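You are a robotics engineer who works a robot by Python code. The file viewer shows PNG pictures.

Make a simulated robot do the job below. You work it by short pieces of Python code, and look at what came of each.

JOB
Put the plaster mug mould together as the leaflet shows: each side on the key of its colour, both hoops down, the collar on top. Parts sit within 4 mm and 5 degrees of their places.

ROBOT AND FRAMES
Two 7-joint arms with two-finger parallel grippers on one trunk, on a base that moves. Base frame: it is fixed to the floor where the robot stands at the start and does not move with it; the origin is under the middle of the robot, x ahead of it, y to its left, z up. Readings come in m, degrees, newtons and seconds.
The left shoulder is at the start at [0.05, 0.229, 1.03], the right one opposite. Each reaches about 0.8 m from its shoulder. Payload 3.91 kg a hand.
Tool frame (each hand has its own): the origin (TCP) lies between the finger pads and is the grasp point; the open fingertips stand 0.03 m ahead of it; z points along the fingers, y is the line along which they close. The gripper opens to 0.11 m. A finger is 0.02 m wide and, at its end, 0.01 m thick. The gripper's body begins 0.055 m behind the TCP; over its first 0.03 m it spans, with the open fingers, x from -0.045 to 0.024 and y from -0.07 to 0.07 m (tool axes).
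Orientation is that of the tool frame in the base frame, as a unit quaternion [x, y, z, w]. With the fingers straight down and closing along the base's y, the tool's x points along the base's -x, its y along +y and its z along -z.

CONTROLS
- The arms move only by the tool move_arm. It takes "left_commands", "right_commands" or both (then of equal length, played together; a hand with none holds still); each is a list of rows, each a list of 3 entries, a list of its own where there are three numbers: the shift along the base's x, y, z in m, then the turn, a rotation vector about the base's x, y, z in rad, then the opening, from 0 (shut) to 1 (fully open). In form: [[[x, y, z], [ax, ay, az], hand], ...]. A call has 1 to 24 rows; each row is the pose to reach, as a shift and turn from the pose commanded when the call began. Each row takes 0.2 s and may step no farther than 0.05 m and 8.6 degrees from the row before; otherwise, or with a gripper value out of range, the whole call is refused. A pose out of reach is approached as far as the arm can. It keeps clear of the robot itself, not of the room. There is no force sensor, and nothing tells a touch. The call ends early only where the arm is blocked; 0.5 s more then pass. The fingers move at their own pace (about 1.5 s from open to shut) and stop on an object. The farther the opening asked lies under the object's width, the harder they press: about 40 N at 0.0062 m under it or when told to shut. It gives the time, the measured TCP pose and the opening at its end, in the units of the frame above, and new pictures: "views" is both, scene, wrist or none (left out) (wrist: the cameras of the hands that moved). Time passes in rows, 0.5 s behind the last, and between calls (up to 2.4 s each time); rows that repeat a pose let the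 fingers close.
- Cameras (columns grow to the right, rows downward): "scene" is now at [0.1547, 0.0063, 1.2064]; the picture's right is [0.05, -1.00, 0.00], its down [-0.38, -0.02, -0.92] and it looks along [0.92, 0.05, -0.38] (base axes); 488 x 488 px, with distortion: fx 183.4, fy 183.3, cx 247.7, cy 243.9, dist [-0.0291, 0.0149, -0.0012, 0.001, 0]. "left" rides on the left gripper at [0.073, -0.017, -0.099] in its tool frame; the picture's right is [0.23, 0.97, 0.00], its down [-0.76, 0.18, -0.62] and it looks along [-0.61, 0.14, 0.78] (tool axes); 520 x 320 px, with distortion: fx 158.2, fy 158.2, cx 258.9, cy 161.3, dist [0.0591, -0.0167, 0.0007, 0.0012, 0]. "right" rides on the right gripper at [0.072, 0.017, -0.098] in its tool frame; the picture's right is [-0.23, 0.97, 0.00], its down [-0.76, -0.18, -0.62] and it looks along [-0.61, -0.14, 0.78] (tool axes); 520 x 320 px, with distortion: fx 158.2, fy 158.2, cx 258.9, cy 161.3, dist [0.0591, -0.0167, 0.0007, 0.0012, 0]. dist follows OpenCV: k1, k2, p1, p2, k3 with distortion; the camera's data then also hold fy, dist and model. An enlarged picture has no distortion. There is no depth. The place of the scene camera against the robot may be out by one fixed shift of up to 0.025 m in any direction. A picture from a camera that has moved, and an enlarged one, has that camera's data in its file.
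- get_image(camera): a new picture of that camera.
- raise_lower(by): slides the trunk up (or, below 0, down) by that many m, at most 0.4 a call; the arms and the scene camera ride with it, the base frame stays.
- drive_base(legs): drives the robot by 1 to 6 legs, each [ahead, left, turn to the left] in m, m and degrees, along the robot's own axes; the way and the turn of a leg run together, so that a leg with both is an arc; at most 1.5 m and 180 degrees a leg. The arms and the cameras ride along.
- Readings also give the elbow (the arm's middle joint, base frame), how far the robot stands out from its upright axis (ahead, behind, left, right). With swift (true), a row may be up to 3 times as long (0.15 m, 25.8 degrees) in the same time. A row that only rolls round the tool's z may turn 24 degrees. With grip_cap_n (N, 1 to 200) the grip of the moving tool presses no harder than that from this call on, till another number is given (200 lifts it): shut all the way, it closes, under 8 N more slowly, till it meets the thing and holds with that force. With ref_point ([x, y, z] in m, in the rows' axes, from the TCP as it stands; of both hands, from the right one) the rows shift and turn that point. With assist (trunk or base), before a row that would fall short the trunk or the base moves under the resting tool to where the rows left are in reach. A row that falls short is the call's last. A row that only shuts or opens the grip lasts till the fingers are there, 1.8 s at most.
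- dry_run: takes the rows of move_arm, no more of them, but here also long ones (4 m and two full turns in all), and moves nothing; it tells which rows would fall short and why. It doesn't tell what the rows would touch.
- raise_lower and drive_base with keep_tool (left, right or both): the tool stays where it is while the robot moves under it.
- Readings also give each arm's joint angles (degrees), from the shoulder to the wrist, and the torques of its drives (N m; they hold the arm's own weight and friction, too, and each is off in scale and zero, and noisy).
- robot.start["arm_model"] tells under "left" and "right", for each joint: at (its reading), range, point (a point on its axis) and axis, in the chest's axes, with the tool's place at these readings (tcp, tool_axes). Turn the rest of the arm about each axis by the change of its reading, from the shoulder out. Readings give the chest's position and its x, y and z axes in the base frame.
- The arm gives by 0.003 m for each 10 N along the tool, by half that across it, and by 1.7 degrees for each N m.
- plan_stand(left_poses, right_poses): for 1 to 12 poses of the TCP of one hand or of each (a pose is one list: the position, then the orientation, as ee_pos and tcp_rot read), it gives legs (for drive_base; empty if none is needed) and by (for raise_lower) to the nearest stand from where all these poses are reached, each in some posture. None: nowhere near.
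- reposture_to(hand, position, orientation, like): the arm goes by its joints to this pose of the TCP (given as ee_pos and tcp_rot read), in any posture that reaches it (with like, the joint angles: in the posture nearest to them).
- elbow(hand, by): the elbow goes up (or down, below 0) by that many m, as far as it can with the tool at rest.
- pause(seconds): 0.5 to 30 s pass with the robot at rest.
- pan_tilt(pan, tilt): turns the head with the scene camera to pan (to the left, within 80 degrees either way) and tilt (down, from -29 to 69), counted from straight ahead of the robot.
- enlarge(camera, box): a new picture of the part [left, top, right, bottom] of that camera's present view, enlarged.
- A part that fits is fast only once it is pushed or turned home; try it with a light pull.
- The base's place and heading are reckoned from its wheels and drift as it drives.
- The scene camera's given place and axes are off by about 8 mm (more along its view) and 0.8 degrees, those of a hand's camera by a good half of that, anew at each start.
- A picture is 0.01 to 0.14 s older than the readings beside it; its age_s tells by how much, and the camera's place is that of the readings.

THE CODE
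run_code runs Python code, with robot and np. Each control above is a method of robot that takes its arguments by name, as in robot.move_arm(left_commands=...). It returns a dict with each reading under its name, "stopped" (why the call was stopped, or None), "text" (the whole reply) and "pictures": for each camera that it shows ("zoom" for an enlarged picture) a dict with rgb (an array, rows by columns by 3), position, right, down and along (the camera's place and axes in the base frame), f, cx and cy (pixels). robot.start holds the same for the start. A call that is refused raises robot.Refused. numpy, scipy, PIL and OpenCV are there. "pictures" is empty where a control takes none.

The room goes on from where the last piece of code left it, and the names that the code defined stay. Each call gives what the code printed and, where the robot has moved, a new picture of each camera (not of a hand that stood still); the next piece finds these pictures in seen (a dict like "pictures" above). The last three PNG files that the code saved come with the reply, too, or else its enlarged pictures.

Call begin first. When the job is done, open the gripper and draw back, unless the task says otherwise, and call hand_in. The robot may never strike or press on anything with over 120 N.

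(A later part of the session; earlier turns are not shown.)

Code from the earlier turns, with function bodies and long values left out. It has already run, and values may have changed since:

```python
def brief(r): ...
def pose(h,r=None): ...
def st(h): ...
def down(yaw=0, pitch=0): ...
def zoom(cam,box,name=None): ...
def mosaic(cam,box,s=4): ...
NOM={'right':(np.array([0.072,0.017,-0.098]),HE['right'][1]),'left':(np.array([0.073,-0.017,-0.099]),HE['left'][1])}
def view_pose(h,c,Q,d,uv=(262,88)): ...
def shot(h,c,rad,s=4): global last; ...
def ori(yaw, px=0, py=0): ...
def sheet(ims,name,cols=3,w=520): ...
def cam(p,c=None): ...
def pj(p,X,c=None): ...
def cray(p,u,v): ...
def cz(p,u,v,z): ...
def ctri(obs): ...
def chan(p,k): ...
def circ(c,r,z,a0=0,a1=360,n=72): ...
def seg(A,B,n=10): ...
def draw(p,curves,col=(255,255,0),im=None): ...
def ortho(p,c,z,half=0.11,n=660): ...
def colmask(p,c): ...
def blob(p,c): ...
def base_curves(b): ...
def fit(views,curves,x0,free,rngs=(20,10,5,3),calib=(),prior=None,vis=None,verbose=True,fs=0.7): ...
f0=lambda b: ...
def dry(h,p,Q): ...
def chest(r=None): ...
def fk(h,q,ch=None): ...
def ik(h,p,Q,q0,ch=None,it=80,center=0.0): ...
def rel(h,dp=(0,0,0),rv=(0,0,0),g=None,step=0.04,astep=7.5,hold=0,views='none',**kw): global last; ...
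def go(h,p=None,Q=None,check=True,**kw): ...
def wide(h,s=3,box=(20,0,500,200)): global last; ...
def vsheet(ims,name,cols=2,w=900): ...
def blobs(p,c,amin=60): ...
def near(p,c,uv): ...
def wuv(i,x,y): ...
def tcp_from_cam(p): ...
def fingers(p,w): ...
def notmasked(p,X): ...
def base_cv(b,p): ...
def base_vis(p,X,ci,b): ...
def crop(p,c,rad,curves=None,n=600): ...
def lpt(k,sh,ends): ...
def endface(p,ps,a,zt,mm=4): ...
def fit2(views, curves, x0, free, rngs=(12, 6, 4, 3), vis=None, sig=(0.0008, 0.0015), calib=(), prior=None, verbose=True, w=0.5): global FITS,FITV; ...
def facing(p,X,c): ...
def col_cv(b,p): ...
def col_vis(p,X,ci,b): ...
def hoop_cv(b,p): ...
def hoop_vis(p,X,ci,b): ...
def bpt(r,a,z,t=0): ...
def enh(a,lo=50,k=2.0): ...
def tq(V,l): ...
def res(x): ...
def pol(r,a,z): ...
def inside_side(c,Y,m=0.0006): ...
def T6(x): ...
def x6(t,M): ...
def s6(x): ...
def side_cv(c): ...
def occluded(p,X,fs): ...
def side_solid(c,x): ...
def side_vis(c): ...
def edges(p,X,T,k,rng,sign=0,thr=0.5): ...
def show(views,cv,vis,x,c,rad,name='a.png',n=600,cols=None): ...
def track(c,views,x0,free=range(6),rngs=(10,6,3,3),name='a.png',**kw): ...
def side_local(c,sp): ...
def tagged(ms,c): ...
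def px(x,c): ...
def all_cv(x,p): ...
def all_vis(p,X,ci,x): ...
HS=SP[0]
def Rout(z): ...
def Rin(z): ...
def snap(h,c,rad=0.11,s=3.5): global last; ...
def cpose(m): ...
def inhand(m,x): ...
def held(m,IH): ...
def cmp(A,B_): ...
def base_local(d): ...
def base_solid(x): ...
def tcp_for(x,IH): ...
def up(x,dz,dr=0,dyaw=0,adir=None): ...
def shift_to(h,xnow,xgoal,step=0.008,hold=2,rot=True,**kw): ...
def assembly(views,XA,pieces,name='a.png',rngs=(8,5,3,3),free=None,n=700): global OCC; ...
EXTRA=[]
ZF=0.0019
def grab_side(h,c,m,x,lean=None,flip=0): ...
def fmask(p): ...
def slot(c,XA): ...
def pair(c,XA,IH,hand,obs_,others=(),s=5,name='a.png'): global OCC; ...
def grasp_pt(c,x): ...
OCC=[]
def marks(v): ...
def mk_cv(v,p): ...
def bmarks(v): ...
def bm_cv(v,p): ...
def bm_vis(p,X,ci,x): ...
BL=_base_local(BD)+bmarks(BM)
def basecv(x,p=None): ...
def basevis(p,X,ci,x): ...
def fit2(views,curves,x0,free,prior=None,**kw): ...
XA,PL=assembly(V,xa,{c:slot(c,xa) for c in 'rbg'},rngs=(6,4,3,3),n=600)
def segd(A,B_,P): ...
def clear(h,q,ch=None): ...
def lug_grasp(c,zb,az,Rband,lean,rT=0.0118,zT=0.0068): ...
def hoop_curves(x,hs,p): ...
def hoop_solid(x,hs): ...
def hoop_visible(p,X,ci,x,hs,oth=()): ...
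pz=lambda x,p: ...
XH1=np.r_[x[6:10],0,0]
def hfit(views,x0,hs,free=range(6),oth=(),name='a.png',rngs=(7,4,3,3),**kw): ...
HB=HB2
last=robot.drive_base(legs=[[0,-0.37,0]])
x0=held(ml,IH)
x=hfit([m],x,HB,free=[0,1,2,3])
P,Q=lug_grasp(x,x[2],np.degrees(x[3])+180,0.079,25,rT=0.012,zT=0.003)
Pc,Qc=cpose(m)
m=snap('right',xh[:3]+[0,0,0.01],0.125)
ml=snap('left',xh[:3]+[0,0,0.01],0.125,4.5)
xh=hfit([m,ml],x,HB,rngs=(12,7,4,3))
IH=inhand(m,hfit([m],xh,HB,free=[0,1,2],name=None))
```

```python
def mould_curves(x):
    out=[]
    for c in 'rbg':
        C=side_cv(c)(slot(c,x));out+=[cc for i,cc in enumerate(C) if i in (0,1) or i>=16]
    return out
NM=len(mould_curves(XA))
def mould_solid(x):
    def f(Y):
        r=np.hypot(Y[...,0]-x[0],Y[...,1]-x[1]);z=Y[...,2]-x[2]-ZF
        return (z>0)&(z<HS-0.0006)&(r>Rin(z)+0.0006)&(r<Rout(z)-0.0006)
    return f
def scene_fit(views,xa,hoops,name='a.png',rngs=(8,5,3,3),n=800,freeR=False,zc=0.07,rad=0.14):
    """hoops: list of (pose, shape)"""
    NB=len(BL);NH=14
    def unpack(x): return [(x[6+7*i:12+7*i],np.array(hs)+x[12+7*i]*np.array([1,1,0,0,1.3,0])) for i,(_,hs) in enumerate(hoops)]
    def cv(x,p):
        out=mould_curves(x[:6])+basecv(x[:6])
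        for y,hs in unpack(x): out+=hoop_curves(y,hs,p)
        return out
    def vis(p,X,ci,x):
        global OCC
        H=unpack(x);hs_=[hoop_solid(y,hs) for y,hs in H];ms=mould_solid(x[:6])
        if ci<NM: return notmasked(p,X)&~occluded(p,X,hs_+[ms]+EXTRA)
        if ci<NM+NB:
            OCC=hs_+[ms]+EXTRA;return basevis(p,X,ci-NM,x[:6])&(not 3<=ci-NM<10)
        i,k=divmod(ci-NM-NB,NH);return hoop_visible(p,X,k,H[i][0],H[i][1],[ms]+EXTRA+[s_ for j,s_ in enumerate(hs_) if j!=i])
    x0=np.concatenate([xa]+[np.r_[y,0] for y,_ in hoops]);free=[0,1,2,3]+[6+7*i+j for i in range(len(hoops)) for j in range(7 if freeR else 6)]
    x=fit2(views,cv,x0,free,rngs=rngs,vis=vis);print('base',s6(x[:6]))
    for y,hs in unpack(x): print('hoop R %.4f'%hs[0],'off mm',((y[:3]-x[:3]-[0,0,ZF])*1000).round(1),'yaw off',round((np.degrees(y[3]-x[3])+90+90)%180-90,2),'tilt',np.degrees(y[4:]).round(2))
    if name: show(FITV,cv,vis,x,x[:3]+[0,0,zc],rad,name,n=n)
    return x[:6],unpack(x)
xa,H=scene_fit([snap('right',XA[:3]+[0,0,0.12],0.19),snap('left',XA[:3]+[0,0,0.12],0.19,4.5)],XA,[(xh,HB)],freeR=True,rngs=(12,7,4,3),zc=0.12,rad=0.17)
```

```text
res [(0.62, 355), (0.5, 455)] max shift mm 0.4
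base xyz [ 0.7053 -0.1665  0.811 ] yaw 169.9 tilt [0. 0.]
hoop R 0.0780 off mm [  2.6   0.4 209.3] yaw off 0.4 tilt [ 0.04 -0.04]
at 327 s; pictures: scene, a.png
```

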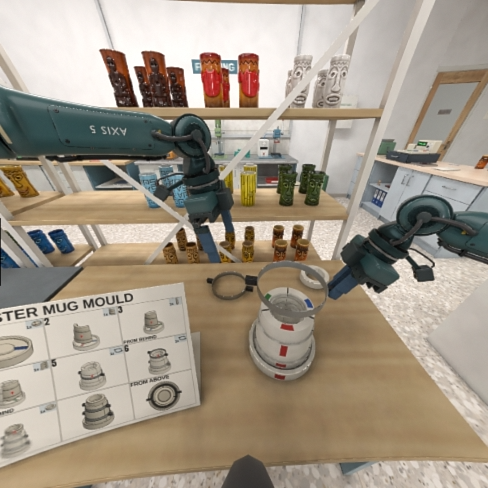

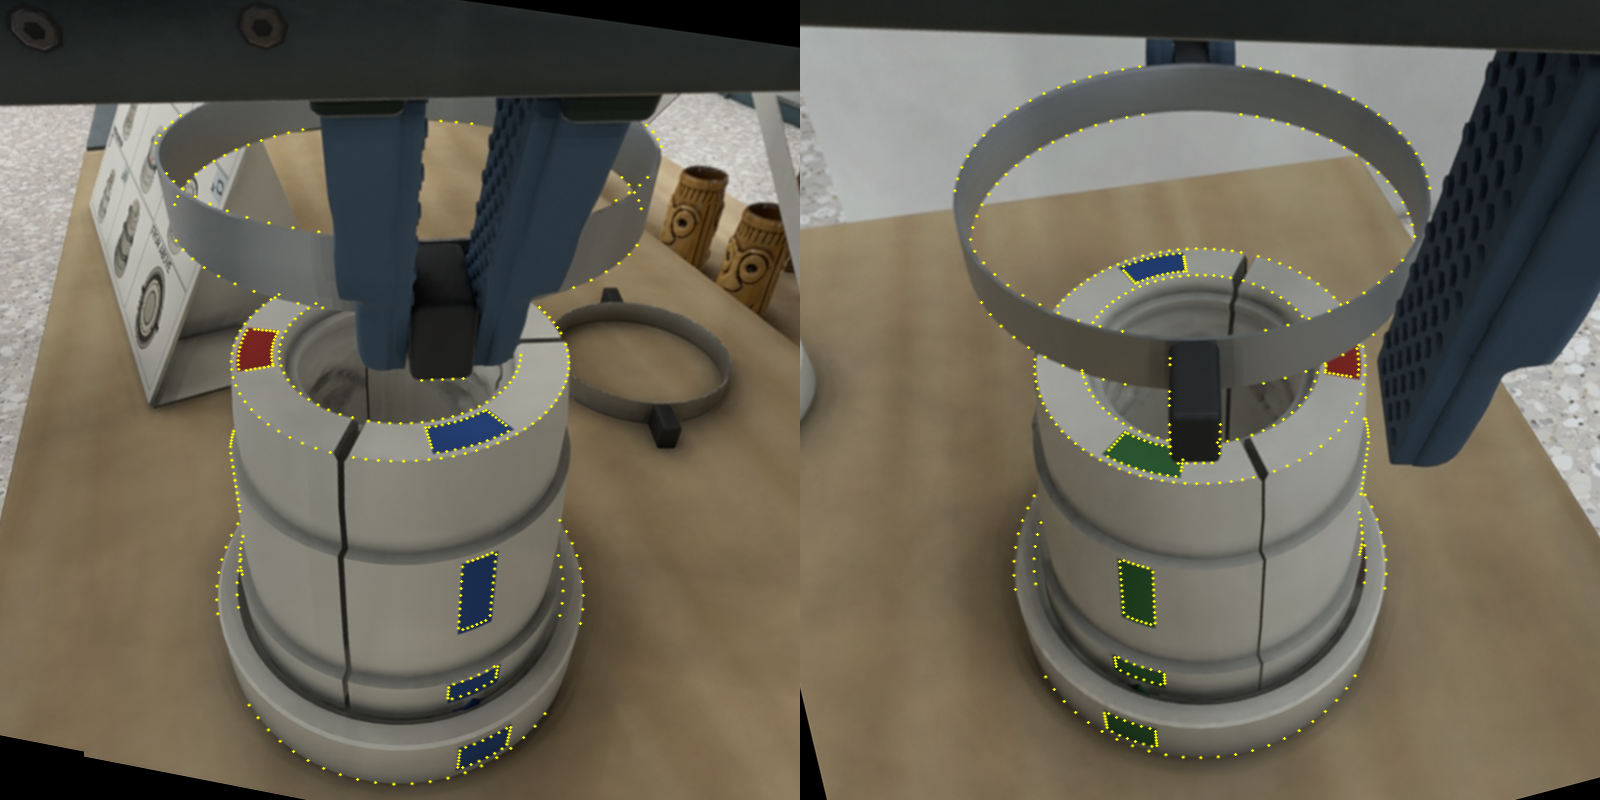

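```python
xh,HB=H[0]
def hgoal(xa,z): return np.r_[xa[:2],xa[2]+ZF+z,xa[3]-np.pi/2,0,0]
shift_to('right',xh,hgoal(xa,0.20));rel('right',[0,0,-0.088],step=0.01,hold=2);st('right');print(last['right_joint torques'])
go('left',[0.745,-0.05,1.09],ori(255,0,-8),step=0.02,hold=1);st('left')
def look(xa,hoops,**kw):
    return scene_fit([snap('right',xa[:3]+[0,0,0.07],0.15),snap('left',xa[:3]+[0,0,0.07],0.15,4.5)],xa,hoops,**kw)
xa,H=look(xa,[(hgoal(xa,0.112),HB)]);xh=H[0][0]
```

```text
shift [-3.2 -0.2 -9.2] turn [-0.04  0.04 -0.4 ]
right t 330.6 p [ 0.6873 -0.2664  0.9544] z [ 0.0708  0.4139 -0.9076] y [-0.985   0.1727  0.002 ] w 0.0131 q [62.1, 59.7, -74.3, 109.4, -91.5, 65.9, 144.2] elb [0.4582, -0.5535, 1.1526]
[10.16, 3.41, 6.68, 1.03, 0.29, -0.46, -0.1]
left t 332.0 p [ 0.7451 -0.0481  1.0891] z [ 0.0043 -0.1456 -0.9893] y [ 0.9684 -0.2461  0.0405] w 0.1098 q [111.5, 17.1, -110.8, 85.9, -64.2, 70.7, 137.8] elb [0.5997, 0.2357, 1.3292]
res [(0.59, 196), (0.44, 441)] max shift mm 0.6
base xyz [ 0.7052 -0.1656  0.8104] yaw 169.7 tilt [0. 0.]
hoop R 0.0780 off mm [  0.8  -1.5 112.8] yaw off 0.25 tilt [-0.39  0.06]
at 333 s; pictures: scene, right, left, a.png
```

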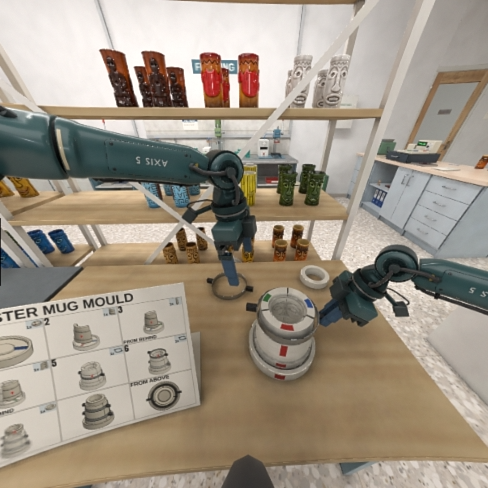

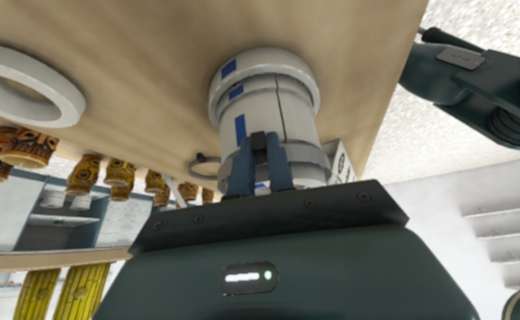

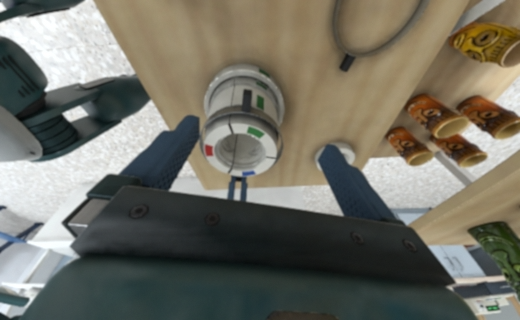

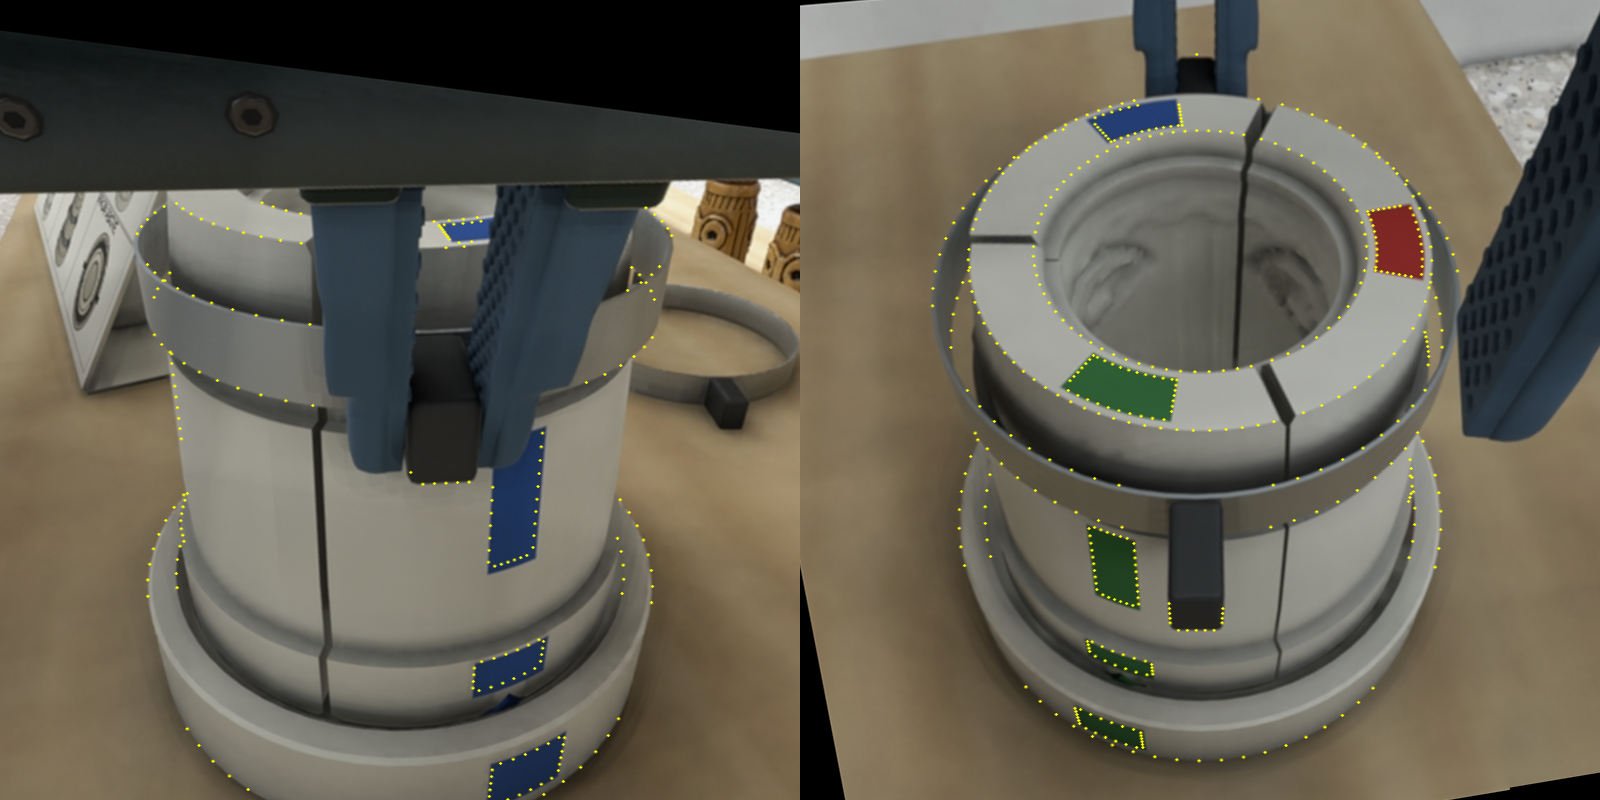

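```python
rel('right',[-0.0007,0.001,0],hold=1)
for dz in (-0.016,-0.018,-0.018):
    rel('right',[0,0,dz],step=0.005,hold=1);print(last['right_ee_pos'],last['right_joint torques'])
go('left',[0.78,-0.03,1.04],ori(250,0,-15),step=0.02,hold=1);st('left')
xa,H=look(xa,[(hgoal(xa,0.061),HB)]);xh=H[0][0]
```

```text
[0.6864, -0.2652, 0.9367] [10.73, 4.55, 6.96, 1.84, 0.32, -0.36, -0.05]
[0.6877, -0.2633, 0.9203] [10.36, 4.02, 6.86, 1.79, 0.16, -0.58, -0.03]
[0.6868, -0.2658, 0.9012] [10.1, 4.75, 6.82, 1.84, 0.32, -0.49, -0.08]
left t 338.9 p [ 0.7801 -0.0296  1.0403] z [ 0.0023 -0.2569 -0.9664] y [ 0.9373 -0.3362  0.0916] w 0.1098 q [103.0, 20.7, -110.3, 80.8, -66.2, 64.6, 123.4] elb [0.5996, 0.2535, 1.2887]
res [(0.31, 129), (0.41, 373)] max shift mm 0.4
base xyz [ 0.7058 -0.166   0.8091] yaw 169.6 tilt [0. 0.]
hoop R 0.0780 off mm [-0.1 -0.7 61. ] yaw off 0.37 tilt [-0.43  0.07]
at 340 s; pictures: scene, right, left, a.png
```

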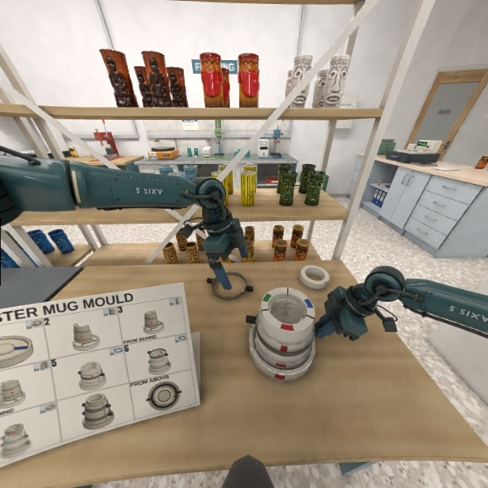

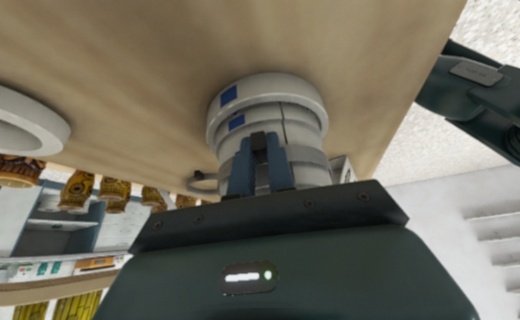

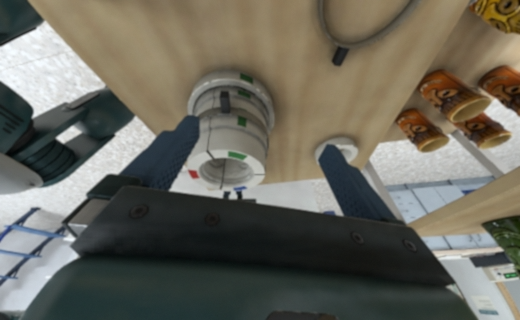

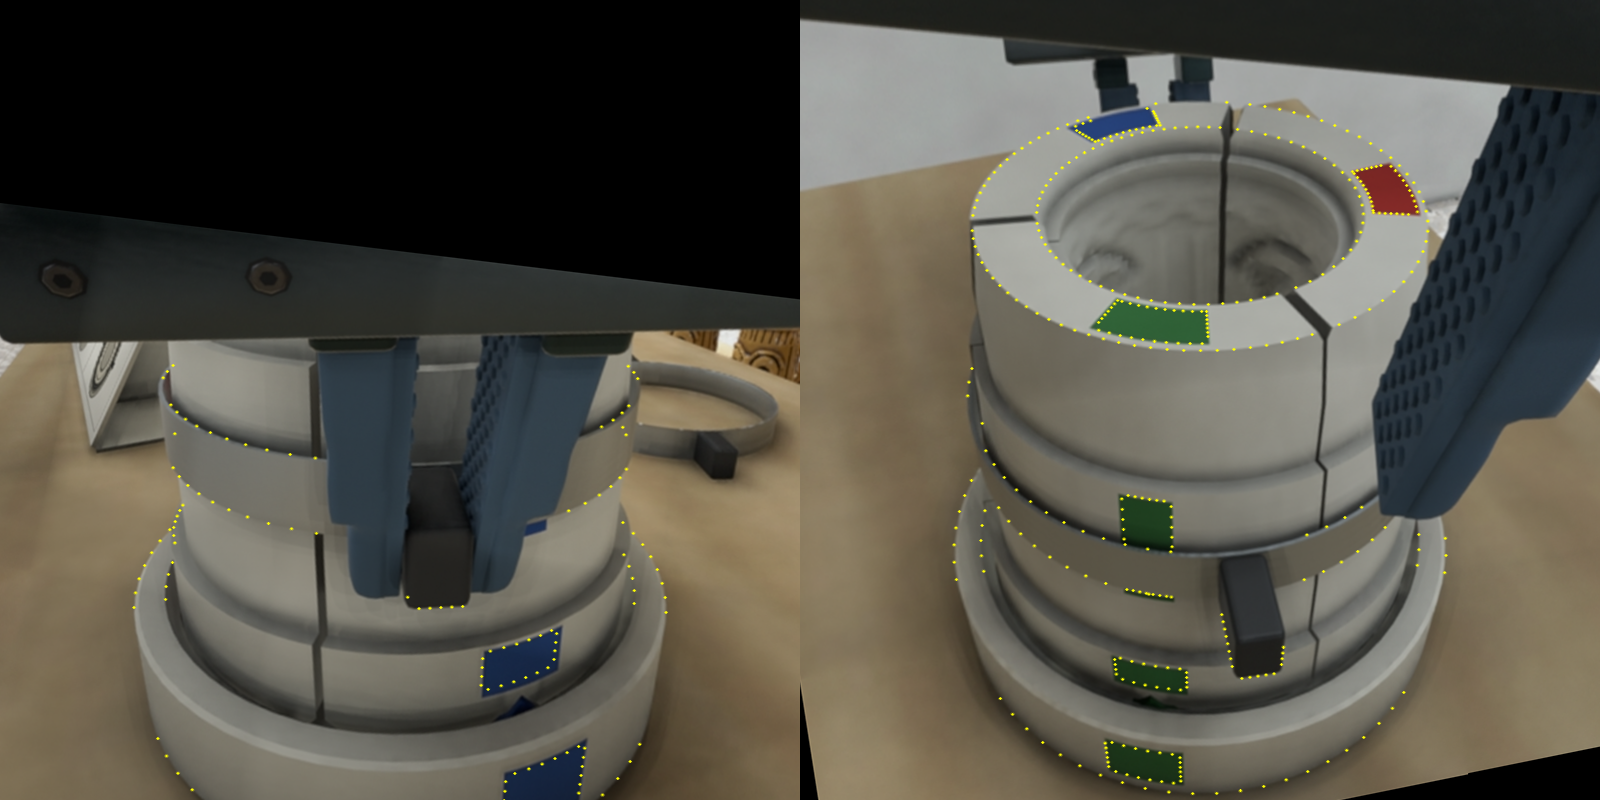

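```python
def fz(h,n=3):
    # mean joint torques over a few readings
    global last
    T=[]
    for i in range(n):
        last=robot.pause(seconds=0.5);T.append(last[h+'_joint torques'])
    return np.mean(T,0)
def force(h,t1,t0):
    P,Rm,pts,axs=fk(h,last[h+'_joint angles']);J=np.cross(axs,P-pts);return np.linalg.lstsq(J,-(t1-t0),rcond=None)[0].round(1)
t0=fz('right')
rel('right',[0,0.0004,-0.012],step=0.004,hold=1);print(last['right_ee_pos'],force('right',fz('right',1),t0))
for dz in (-0.008,-0.006,-0.004):
    rel('right',[0,0,dz],step=0.003,hold=1);F=force('right',fz('right',2),t0);print(last['right_ee_pos'],F)
    if np.linalg.norm(F)>8: break
xa,H=look(xa,[(hgoal(xa,0.031),HB)]);xh=H[0][0]
```

```text
[0.6871, -0.2641, 0.8897] [ 0.5  0.5 -0.7]
[0.6876, -0.2651, 0.8818] [ 0.2 -0.2 -0.3]
[0.6882, -0.2657, 0.8774] [ 0.5  0.  -0.7]
[0.6876, -0.2645, 0.8724] [ 0.4  0.  -0.9]
res [(0.32, 112), (0.51, 366)] max shift mm 0.7
base xyz [ 0.7059 -0.1648  0.8096] yaw 169.6 tilt [0. 0.]
hoop R 0.0780 off mm [ 0.2  0.1 32. ] yaw off 0.26 tilt [ 0.01 -0.76]
at 350 s; pictures: scene, right, a.png
```

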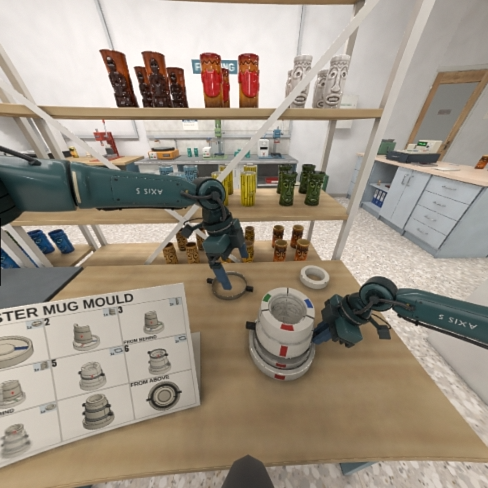

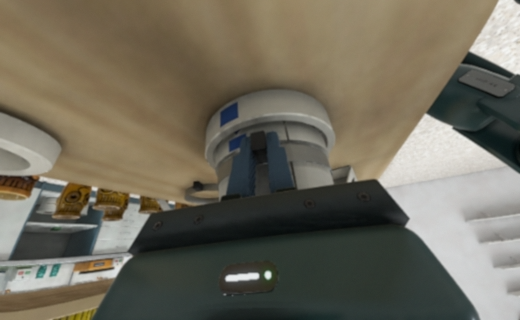

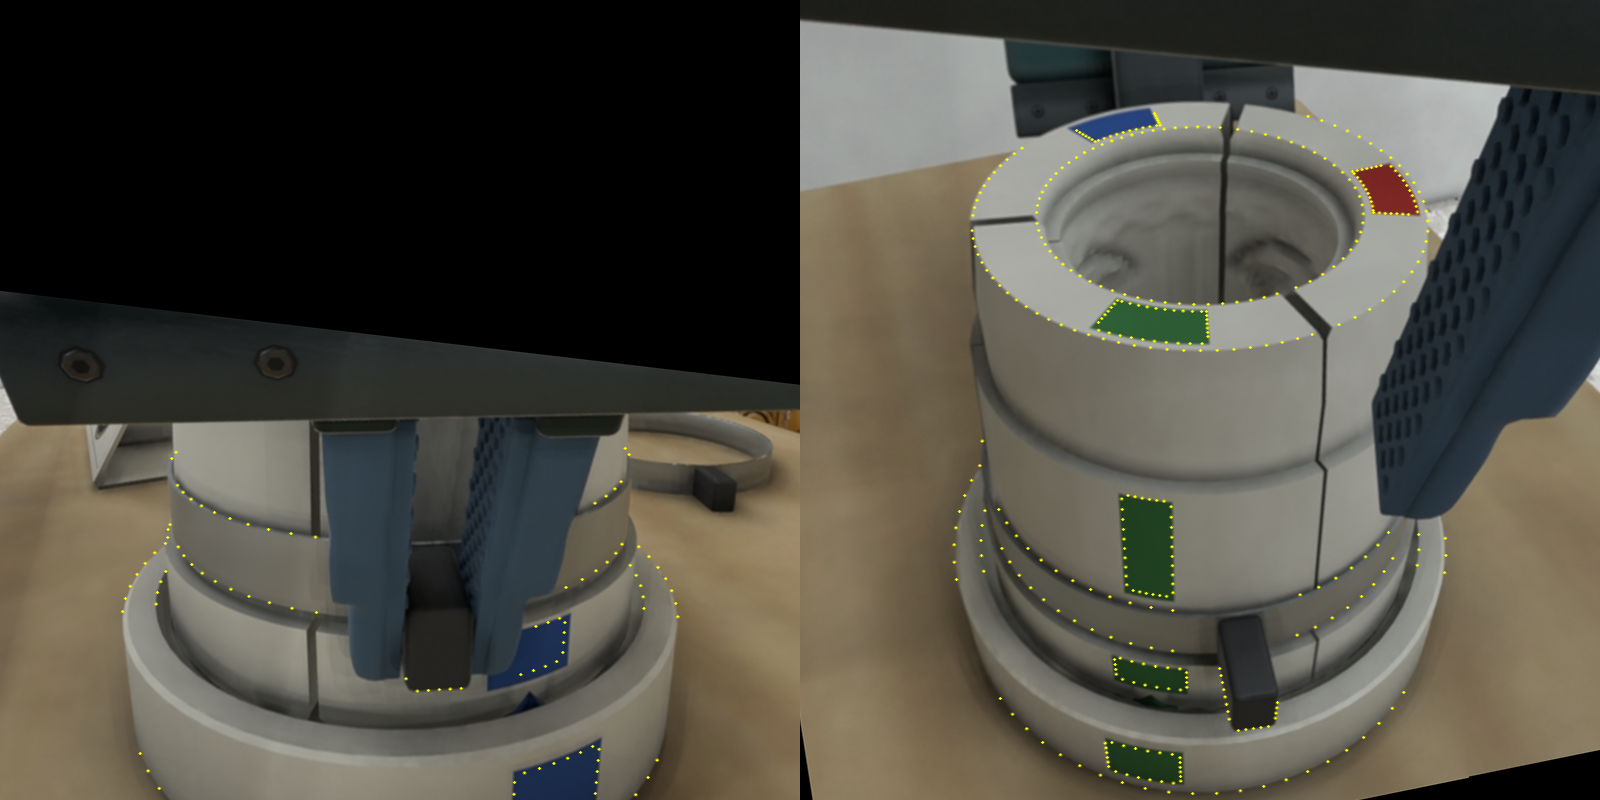

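```python
for i in range(5):
    rel('right',[0,0,-0.002],hold=1);F=force('right',fz('right',2),t0);print(last['right_ee_pos'],F)
    if F[2]>5 or np.linalg.norm(F)>9: break
xa,H=look(xa,[(hgoal(xa,0.028),HB)],rngs=(5,4,3,3));xh=H[0][0]
```

```text
[0.6874, -0.2643, 0.8703] [ 0.5  0.2 -1. ]
[0.6873, -0.2635, 0.8687] [ 1.   1.1 -0.3]
[0.6875, -0.2635, 0.8684] [0.1 0.5 3.6]
[0.6875, -0.2635, 0.8683] [0.7 0.1 6. ]
res [(0.3, 109), (0.52, 373)] max shift mm 0.2
base xyz [ 0.7054 -0.1653  0.8095] yaw 169.6 tilt [0. 0.]
hoop R 0.0780 off mm [ 0.8  1.8 28.6] yaw off 0.53 tilt [0.71 0.06]
at 357 s; pictures: scene, right, a.png
```

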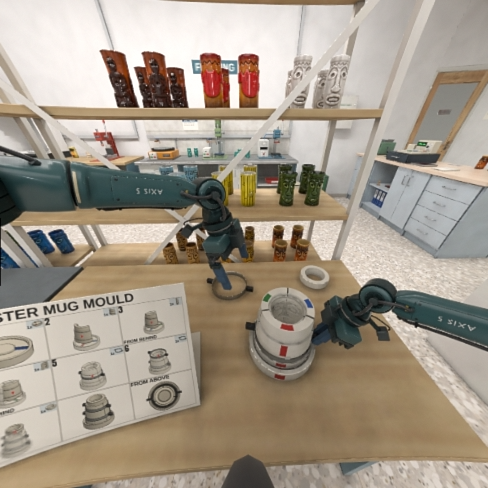

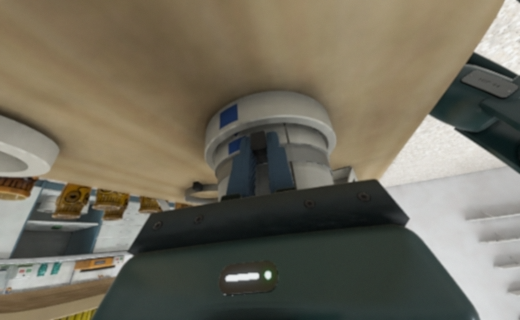

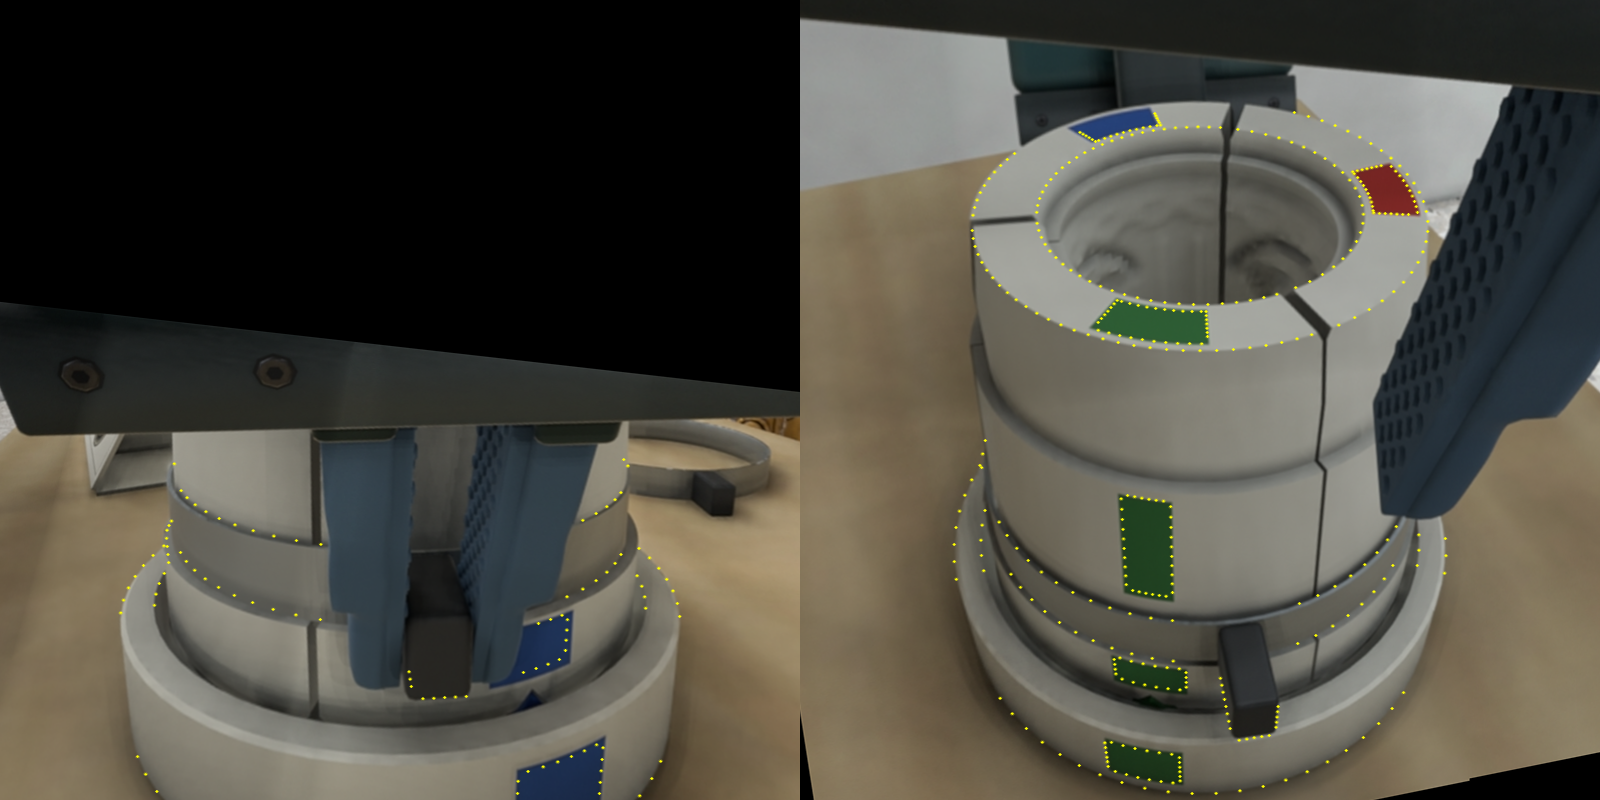

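```python
rel('right',[0,0,0.002],hold=1);rel('right',g=0.3,hold=4)
P,Q=pose('right');rel('right',-Q.apply([0,0,0.05]),step=0.012);rel('right',[0,-0.03,0.06],step=0.02,hold=1,g=1.0);st('right')
xa,H=look(xa,[(hgoal(xa,0.028),HB)],rngs=(5,4,3,3));XHB=H[0][0];XA=xa
```

```text
right t 362.4 p [ 0.6822 -0.3155  0.9697] z [ 0.0686  0.4168 -0.9064] y [-0.9848  0.1735  0.0053] w 0.1098 q [61.9, 67.2, -72.0, 109.3, -85.3, 67.3, 136.1] elb [0.4274, -0.5738, 1.1703]
res [(0.46, 291), (0.48, 398)] max shift mm 0.6
base xyz [ 0.7056 -0.1662  0.81  ] yaw 169.7 tilt [0. 0.]
hoop R 0.0780 off mm [-0.4  0.7 27.7] yaw off 0.08 tilt [-0.2   0.26]
at 363 s; pictures: scene, right, a.png
```

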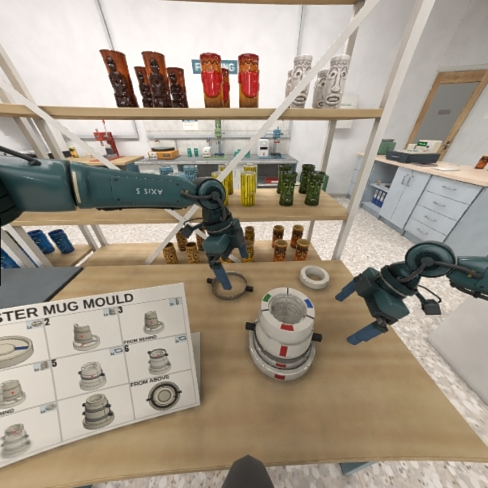

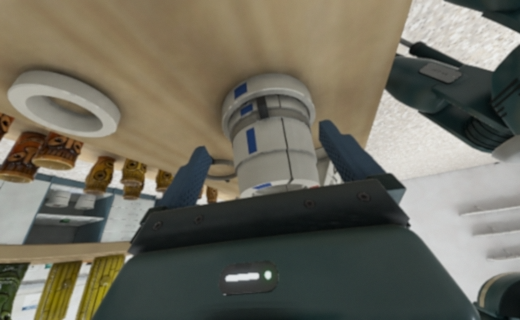

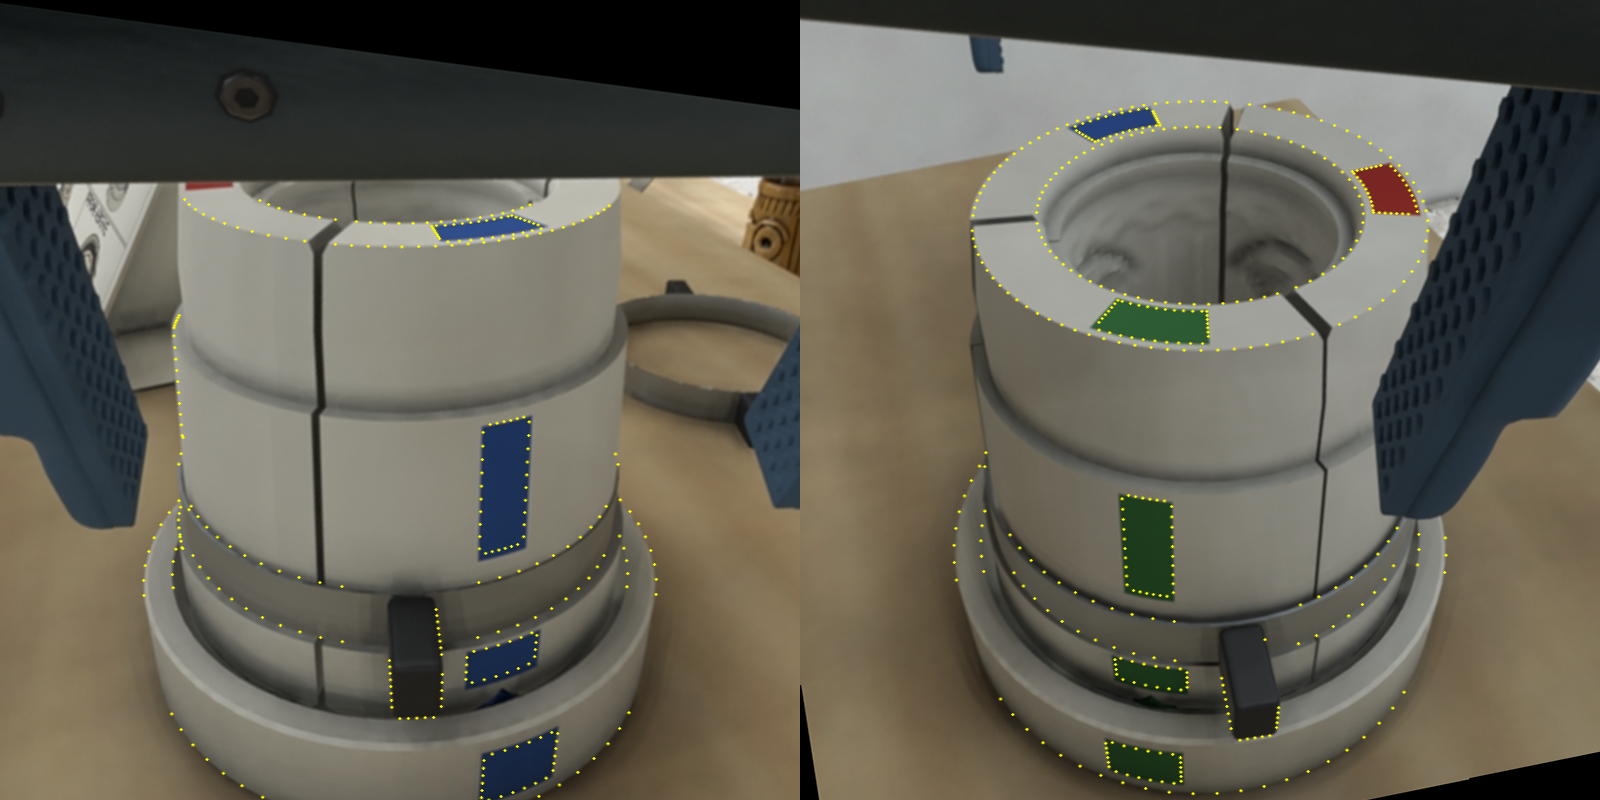

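```python
MP=np.array([np.r_[XA[:2],0]+pol(r,a,z) for r,z in ((0.066,0.96),(0.075,0.90),(0.106,0.86)) for a in range(0,360,15)]+[[*XA[:2],0.96]])
def clearM(h,q,ch=None):
    P,Rm,pts,_=fk(h,q,ch);return dict(upper=round(segd(pts[1],pts[3],MP),3),fore=round(segd(pts[3],pts[5],MP),3),hand=round(segd(pts[5],P,MP),3),cam=round(np.linalg.norm(MP-(P+Rm@NOM[h][0]),axis=1).min(),3))
for lean in (15,25):
  P,Q=lug_grasp(XH1,0.78,np.degrees(XH1[3])+180,0.0707,lean)
  for ry in (0.0,0.06,0.12):
    for cz_ in (1.19,1.16,1.13):
        ch=(np.array([0.278,ry,cz_]),np.eye(3));q,e,mg,pts=ik('right',P,Q,[70,10,-90,40,-90,70,100],ch=ch);print(lean,ry,cz_,q.round(0),round(e,4),{k:float(v) for k,v in clearM('right',q,ch).items()})
```

```text
15 0.0 1.19 [ 71.  -1. -86.  17. -86.  65. 118.] 0.0121 {'upper': 0.133, 'fore': 0.078, 'hand': 0.108, 'cam': 0.066}
15 0.0 1.16 [ 74.  -6. -84.   8. -85.  69. 114.] 0.0019 {'upper': 0.12, 'fore': 0.075, 'hand': 0.119, 'cam': 0.077}
15 0.0 1.13 [ 76.   1. -85.  22. -87.  71. 122.] 0.0 {'upper': 0.102, 'fore': 0.067, 'hand': 0.121, 'cam': 0.078}
15 0.06 1.19 [ 71.   1. -84.  11. -85.  67. 109.] 0.0035 {'upper': 0.134, 'fore': 0.081, 'hand': 0.118, 'cam': 0.075}
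15 0.06 1.16 [ 74.   7. -85.  22. -86.  69. 116.] 0.0001 {'upper': 0.115, 'fore': 0.074, 'hand': 0.121, 'cam': 0.078}
15 0.06 1.13 [ 76.  11. -85.  31. -86.  71. 121.] 0.0001 {'upper': 0.1, 'fore': 0.067, 'hand': 0.121, 'cam': 0.078}
15 0.12 1.19 [ 71.   5. -82.   8. -83.  69. 101.] 0.002 {'upper': 0.137, 'fore': 0.084, 'hand': 0.119, 'cam': 0.077}
15 0.12 1.16 [ 73.  13. -84.  24. -84.  70. 111.] 0.0 {'upper': 0.116, 'fore': 0.074, 'hand': 0.121, 'cam': 0.078}
15 0.12 1.13 [ 76.  17. -84.  32. -85.  72. 116.] 0.0001 {'upper': 0.1, 'fore': 0.067, 'hand': 0.121, 'cam': 0.078}
25 0.0 1.19 [ 70.  -3. -78.   8. -80.  63. 105.] 0.0015 {'upper': 0.129, 'fore': 0.069, 'hand': 0.11, 'cam': 0.069}
25 0.0 1.16 [ 71.   6. -80.  26. -82.  64. 116.] 0.0 {'upper': 0.112, 'fore': 0.061, 'hand': 0.111, 'cam': 0.071}
25 0.0 1.13 [ 73.  10. -81.  33. -83.  65. 121.] 0.0 {'upper': 0.103, 'fore': 0.055, 'hand': 0.111, 'cam': 0.071}
25 0.06 1.19 [ 69.   7. -78.  17. -79.  64. 104.] 0.0001 {'upper': 0.124, 'fore': 0.067, 'hand': 0.111, 'cam': 0.07}
25 0.06 1.16 [ 71.  14. -80.  30. -81.  65. 112.] 0.0 {'upper': 0.109, 'fore': 0.059, 'hand': 0.111, 'cam': 0.07}
25 0.06 1.13 [ 73.  17. -80.  36. -81.  67. 117.] 0.0 {'upper': 0.098, 'fore': 0.054, 'hand': 0.111, 'cam': 0.071}
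25 0.12 1.19 [ 69.   9. -77.   9. -77.  67.  95.] 0.0002 {'upper': 0.128, 'fore': 0.069, 'hand': 0.111, 'cam': 0.07}
25 0.12 1.16 [ 70.  18. -78.  28. -79.  68. 105.] 0.0002 {'upper': 0.107, 'fore': 0.059, 'hand': 0.111, 'cam': 0.07}
25 0.12 1.13 [ 73.  22. -79.  35. -79.  69. 110.] 0.0001 {'upper': 0.094, 'fore': 0.052, 'hand': 0.111, 'cam': 0.07}
at 363 s; pictures: none, as the robot has not moved
```

```python
go('left',[0.70,0.08,1.22],ori(240,10,-15));go('right',[0.66,-0.40,1.10],ori(-200,5,5));go('right',[0.66,-0.36,1.14],ori(-100,10,0),g=0.4)
last=robot.drive_base(legs=[[0.008,0.235,0.8]]);brief(last)
last=robot.raise_lower(by=-0.04);brief(last)
gp=np.r_[XH1[:2],0]+pol(0.070,185,0.781+0.004+0.03);Qg=down(185+90-360)
q,e,mg,pts=ik('right',gp,Qg,last['right_joint angles']);print(gp,q.round(0),e,clearM('right',q),clear('right',q))
q,e,mg,pts=ik('right',gp,Qg,[70,10,-85,30,-90,70,-60]);print(gp,q.round(0),e,clearM('right',q),clear('right',q))
```

```text
stopped None
time_s 373.8
left_ee_pos [0.7064, 0.3171, 1.2204]
left_tcp_rot [0.851, 0.502, 0.01, 0.153]
left_grip_width 0.1098
left_joint angles [126.2, 46.1, -104.3, 106.7, -63.7, 77.3, 119.4]
left_elbow [0.5024, 0.6066, 1.3657]
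right_ee_pos [0.6721, -0.1215, 1.1397]
right_tcp_rot [0.76, 0.644, 0.066, 0.054]
right_grip_width 0.0437
right_joint angles [80.5, 66.5, -60.1, 119.9, -90.5, 104.1, -28.8]
right_elbow [0.4582, -0.3372, 1.2205]
robot x, y, heading [0.2664, 0.1683, 0.5]
chest position [0.2675, 0.1678, 1.2342]
trunk travel left (down, up) [-0.454, 0.049]
stopped None
time_s 374.9
left_ee_pos [0.7061, 0.3162, 1.1803]
left_tcp_rot [0.851, 0.502, 0.01, 0.154]
left_grip_width 0.1098
left_joint angles [125.9, 46.2, -104.1, 106.8, -64.0, 77.3, 119.5]
left_elbow [0.5048, 0.6086, 1.3273]
right_ee_pos [0.6734, -0.1196, 1.1016]
right_tcp_rot [0.76, 0.644, 0.067, 0.053]
right_grip_width 0.0437
right_joint angles [80.2, 66.5, -60.1, 119.9, -90.7, 103.9, -28.8]
right_elbow [0.4587, -0.3374, 1.1821]
robot x, y, heading [0.2664, 0.1685, 0.5]
chest position [0.2666, 0.1683, 1.1975]
trunk travel left (down, up) [-0.414, 0.089]
[0.8756 0.0031 0.815 ] [  67.   11.  -77.   35. -110.   76.  -71.] 8.581840758517724e-06 {'upper': np.float64(0.134), 'fore': np.float64(0.1), 'hand': np.float64(0.134), 'cam': np.float64(0.204)} {'upper': np.float64(0.205), 'fore': np.float64(0.131), 'hand': np.float64(0.192), 'cam': np.float64(0.223)}
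[0.8756 0.0031 0.815 ] [ 71.  11. -91.  35. -97.  72. -70.] 2.150425838688143e-06 {'upper': np.float64(0.148), 'fore': np.float64(0.108), 'hand': np.float64(0.134), 'cam': np.float64(0.204)} {'upper': np.float64(0.209), 'fore': np.float64(0.133), 'hand': np.float64(0.192), 'cam': np.float64(0.223)}
at 375 s; pictures: scene, right, left
```

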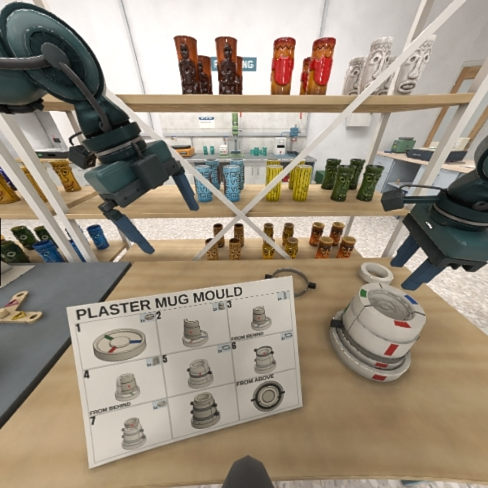

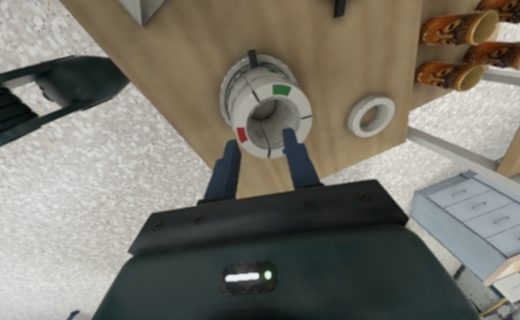

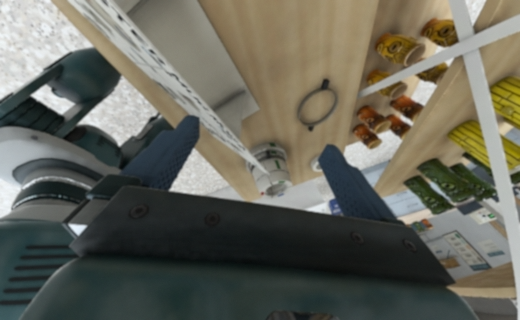

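```python
AZ=175
gp=np.r_[XH1[:2],0]+pol(0.070,AZ,0.781+0.003+0.03);Qg=down(AZ+90-360)
go('right',[0.86,-0.02,1.09],Qg);go('right',gp+[0,0,0.17],Qg,hold=1)
last=robot.elbow(hand='right',by=0.05);st('right')
def safe(h):
    q=last[h+'_joint angles'];print('mould',{k:float(v) for k,v in clearM(h,q).items()},'leaflet',{k:float(v) for k,v in clear(h,q).items()})
go('right',gp+[0,0,0.06],Qg,step=0.02,hold=2);st('right');safe('right')
HSm=np.array([0.0707,0.0707,0.0015,0.02,0.0977,0.0063])
m=snap('right',XH1[:3]+[0,0,0.01],0.115);ml=snap('left',XH1[:3]+[0,0,0.01],0.115,5)
x=hfit([m,ml],XH1+[0,0,0.002,0,0,0],HSm,free=[0,1,2,3],rngs=(16,9,5,3,3));x=hfit([m],x,HSm,free=[0,1,2,3],name=None)
```

```text
right t 379.2 p [0.8773 0.0164 0.9839] z [ 0.0028 -0.0001 -1.    ] y [ 0.996  -0.089   0.0028] w 0.0437 q [93.9, 17.9, -103.7, 53.2, -79.6, 82.2, -50.5] elb [0.6195, -0.1371, 1.2095]
right t 380.8 p [0.8735 0.0148 0.8725] z [ 0.0013 -0.0015 -1.    ] y [ 0.996  -0.089   0.0015] w 0.0437 q [82.7, 14.9, -105.5, 46.5, -83.2, 72.5, -53.1] elb [0.6209, -0.1198, 1.1495]
mould {'upper': 0.194, 'fore': 0.159, 'hand': 0.144, 'cam': 0.24} leaflet {'upper': 0.24, 'fore': 0.148, 'hand': 0.184, 'cam': 0.208}
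res [(0.29, 87), (0.53, 138)] max shift mm 0.6
hoop xyz [0.9453 0.0111 0.7804] yaw 75.3 tilt [0. 0.]
res [(0.31, 88)] max shift mm 0.0
hoop xyz [0.9458 0.0104 0.7803] yaw 75.3 tilt [0. 0.]
at 382 s; pictures: scene, right, a.png
```

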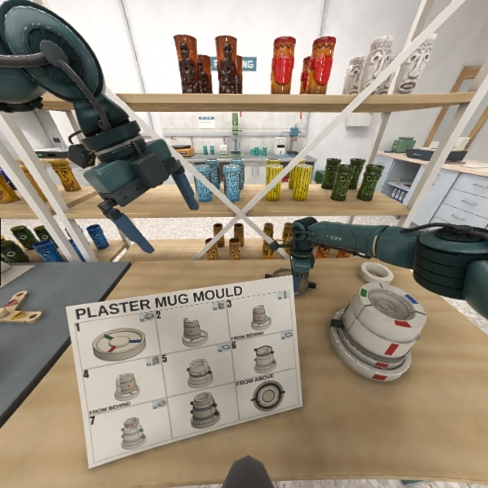

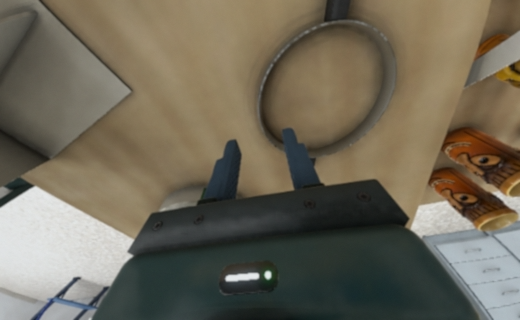

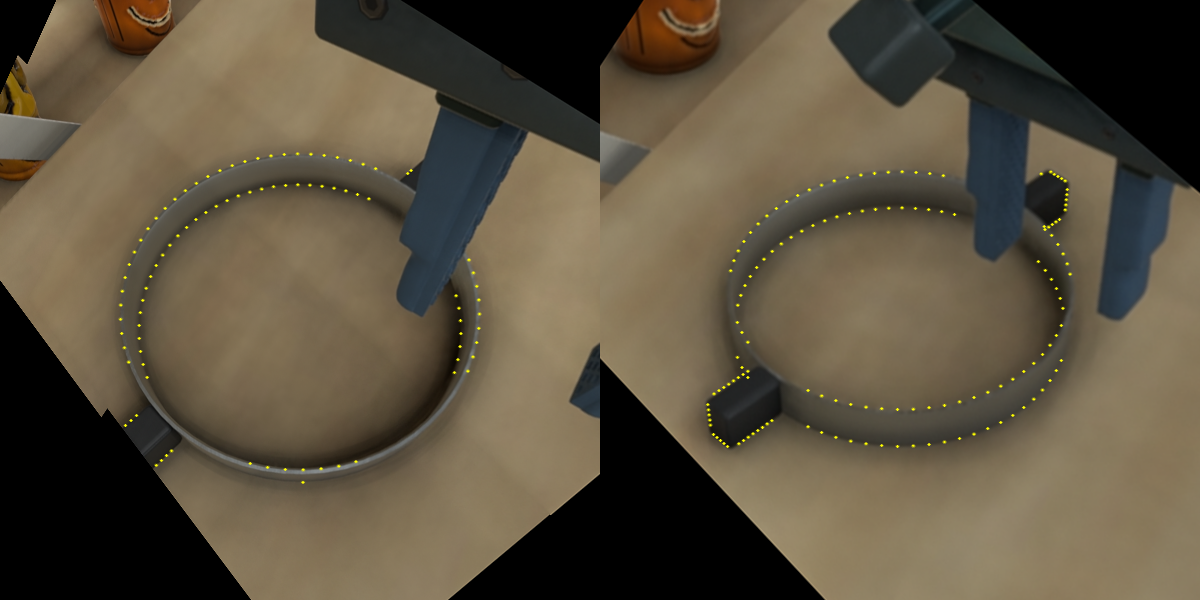

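```python
gp=x[:3]+pol(0.0697,AZ,0.0035+0.03);Pc,Qc=cpose(m);d=gp-Pc;print(d)
rel('right',[d[0],d[1],d[2]+0.02],step=0.012,g=0.22,hold=1);t0=fz('right',2)
rel('right',[0,0,-0.02],step=0.005,hold=2);st('right');print(force('right',fz('right',2),t0))
rel('right',g=0.07,hold=2);rel('right',g=0.0,hold=5);st('right');print(force('right',fz('right',2),t0))
m2=snap('right',x[:3]+[0,0,0.01],0.115);x2=hfit([m2],x,HSm,name=None);IH0=inhand(m2,x2)
rel('right',[0,0,0.03],step=0.008,hold=2);st('right')
m3=snap('right',x[:3]+[0,0,0.04],0.115);ml=snap('left',x[:3]+[0,0,0.04],0.115,5);x3=hfit([m3,ml],held(m3,IH0),HSm,rngs=(12,7,4,3));IH=inhand(m3,x3);cmp(IH0,IH)
```

```text
[ 0.0015  0.0021 -0.0589]
right t 385.3 p [0.8759 0.0166 0.8157] z [ 0.0013 -0.0015 -1.    ] y [ 0.996  -0.089   0.0015] w 0.0247 q [75.8, 9.4, -105.5, 34.9, -83.6, 68.3, -58.4] elb [0.6173, -0.0889, 1.1133]
[-0.3 -0.2  0.4]
right t 388.9 p [0.8758 0.0167 0.8157] z [ 0.0013 -0.0015 -1.    ] y [ 0.996  -0.089   0.0015] w 0.0006 q [75.8, 9.4, -105.5, 35.0, -83.6, 68.3, -58.3] elb [0.6173, -0.0889, 1.1133]
[-1.  -0.7  1.2]
res [(0.51, 59)] max shift mm 0.0
hoop xyz [0.9455 0.0095 0.7812] yaw 74.7 tilt [-1.1 -0.2]
right t 391.7 p [0.8766 0.017  0.8435] z [ 0.  0. -1.] y [ 0.996 -0.089  0.   ] w 0.0006 q [79.2, 11.9, -105.2, 40.4, -83.6, 70.7, -55.7] elb [0.6183, -0.1031, 1.1319]
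res [(0.36, 90), (0.23, 85)] max shift mm 0.3
hoop xyz [0.9471 0.0091 0.8076] yaw 73.5 tilt [-0.4 -0. ]
in-hand change mm [-1.6  1.1  1.6] deg [0.12 0.71 1.11]
at 393 s; pictures: scene, right, a.png
```

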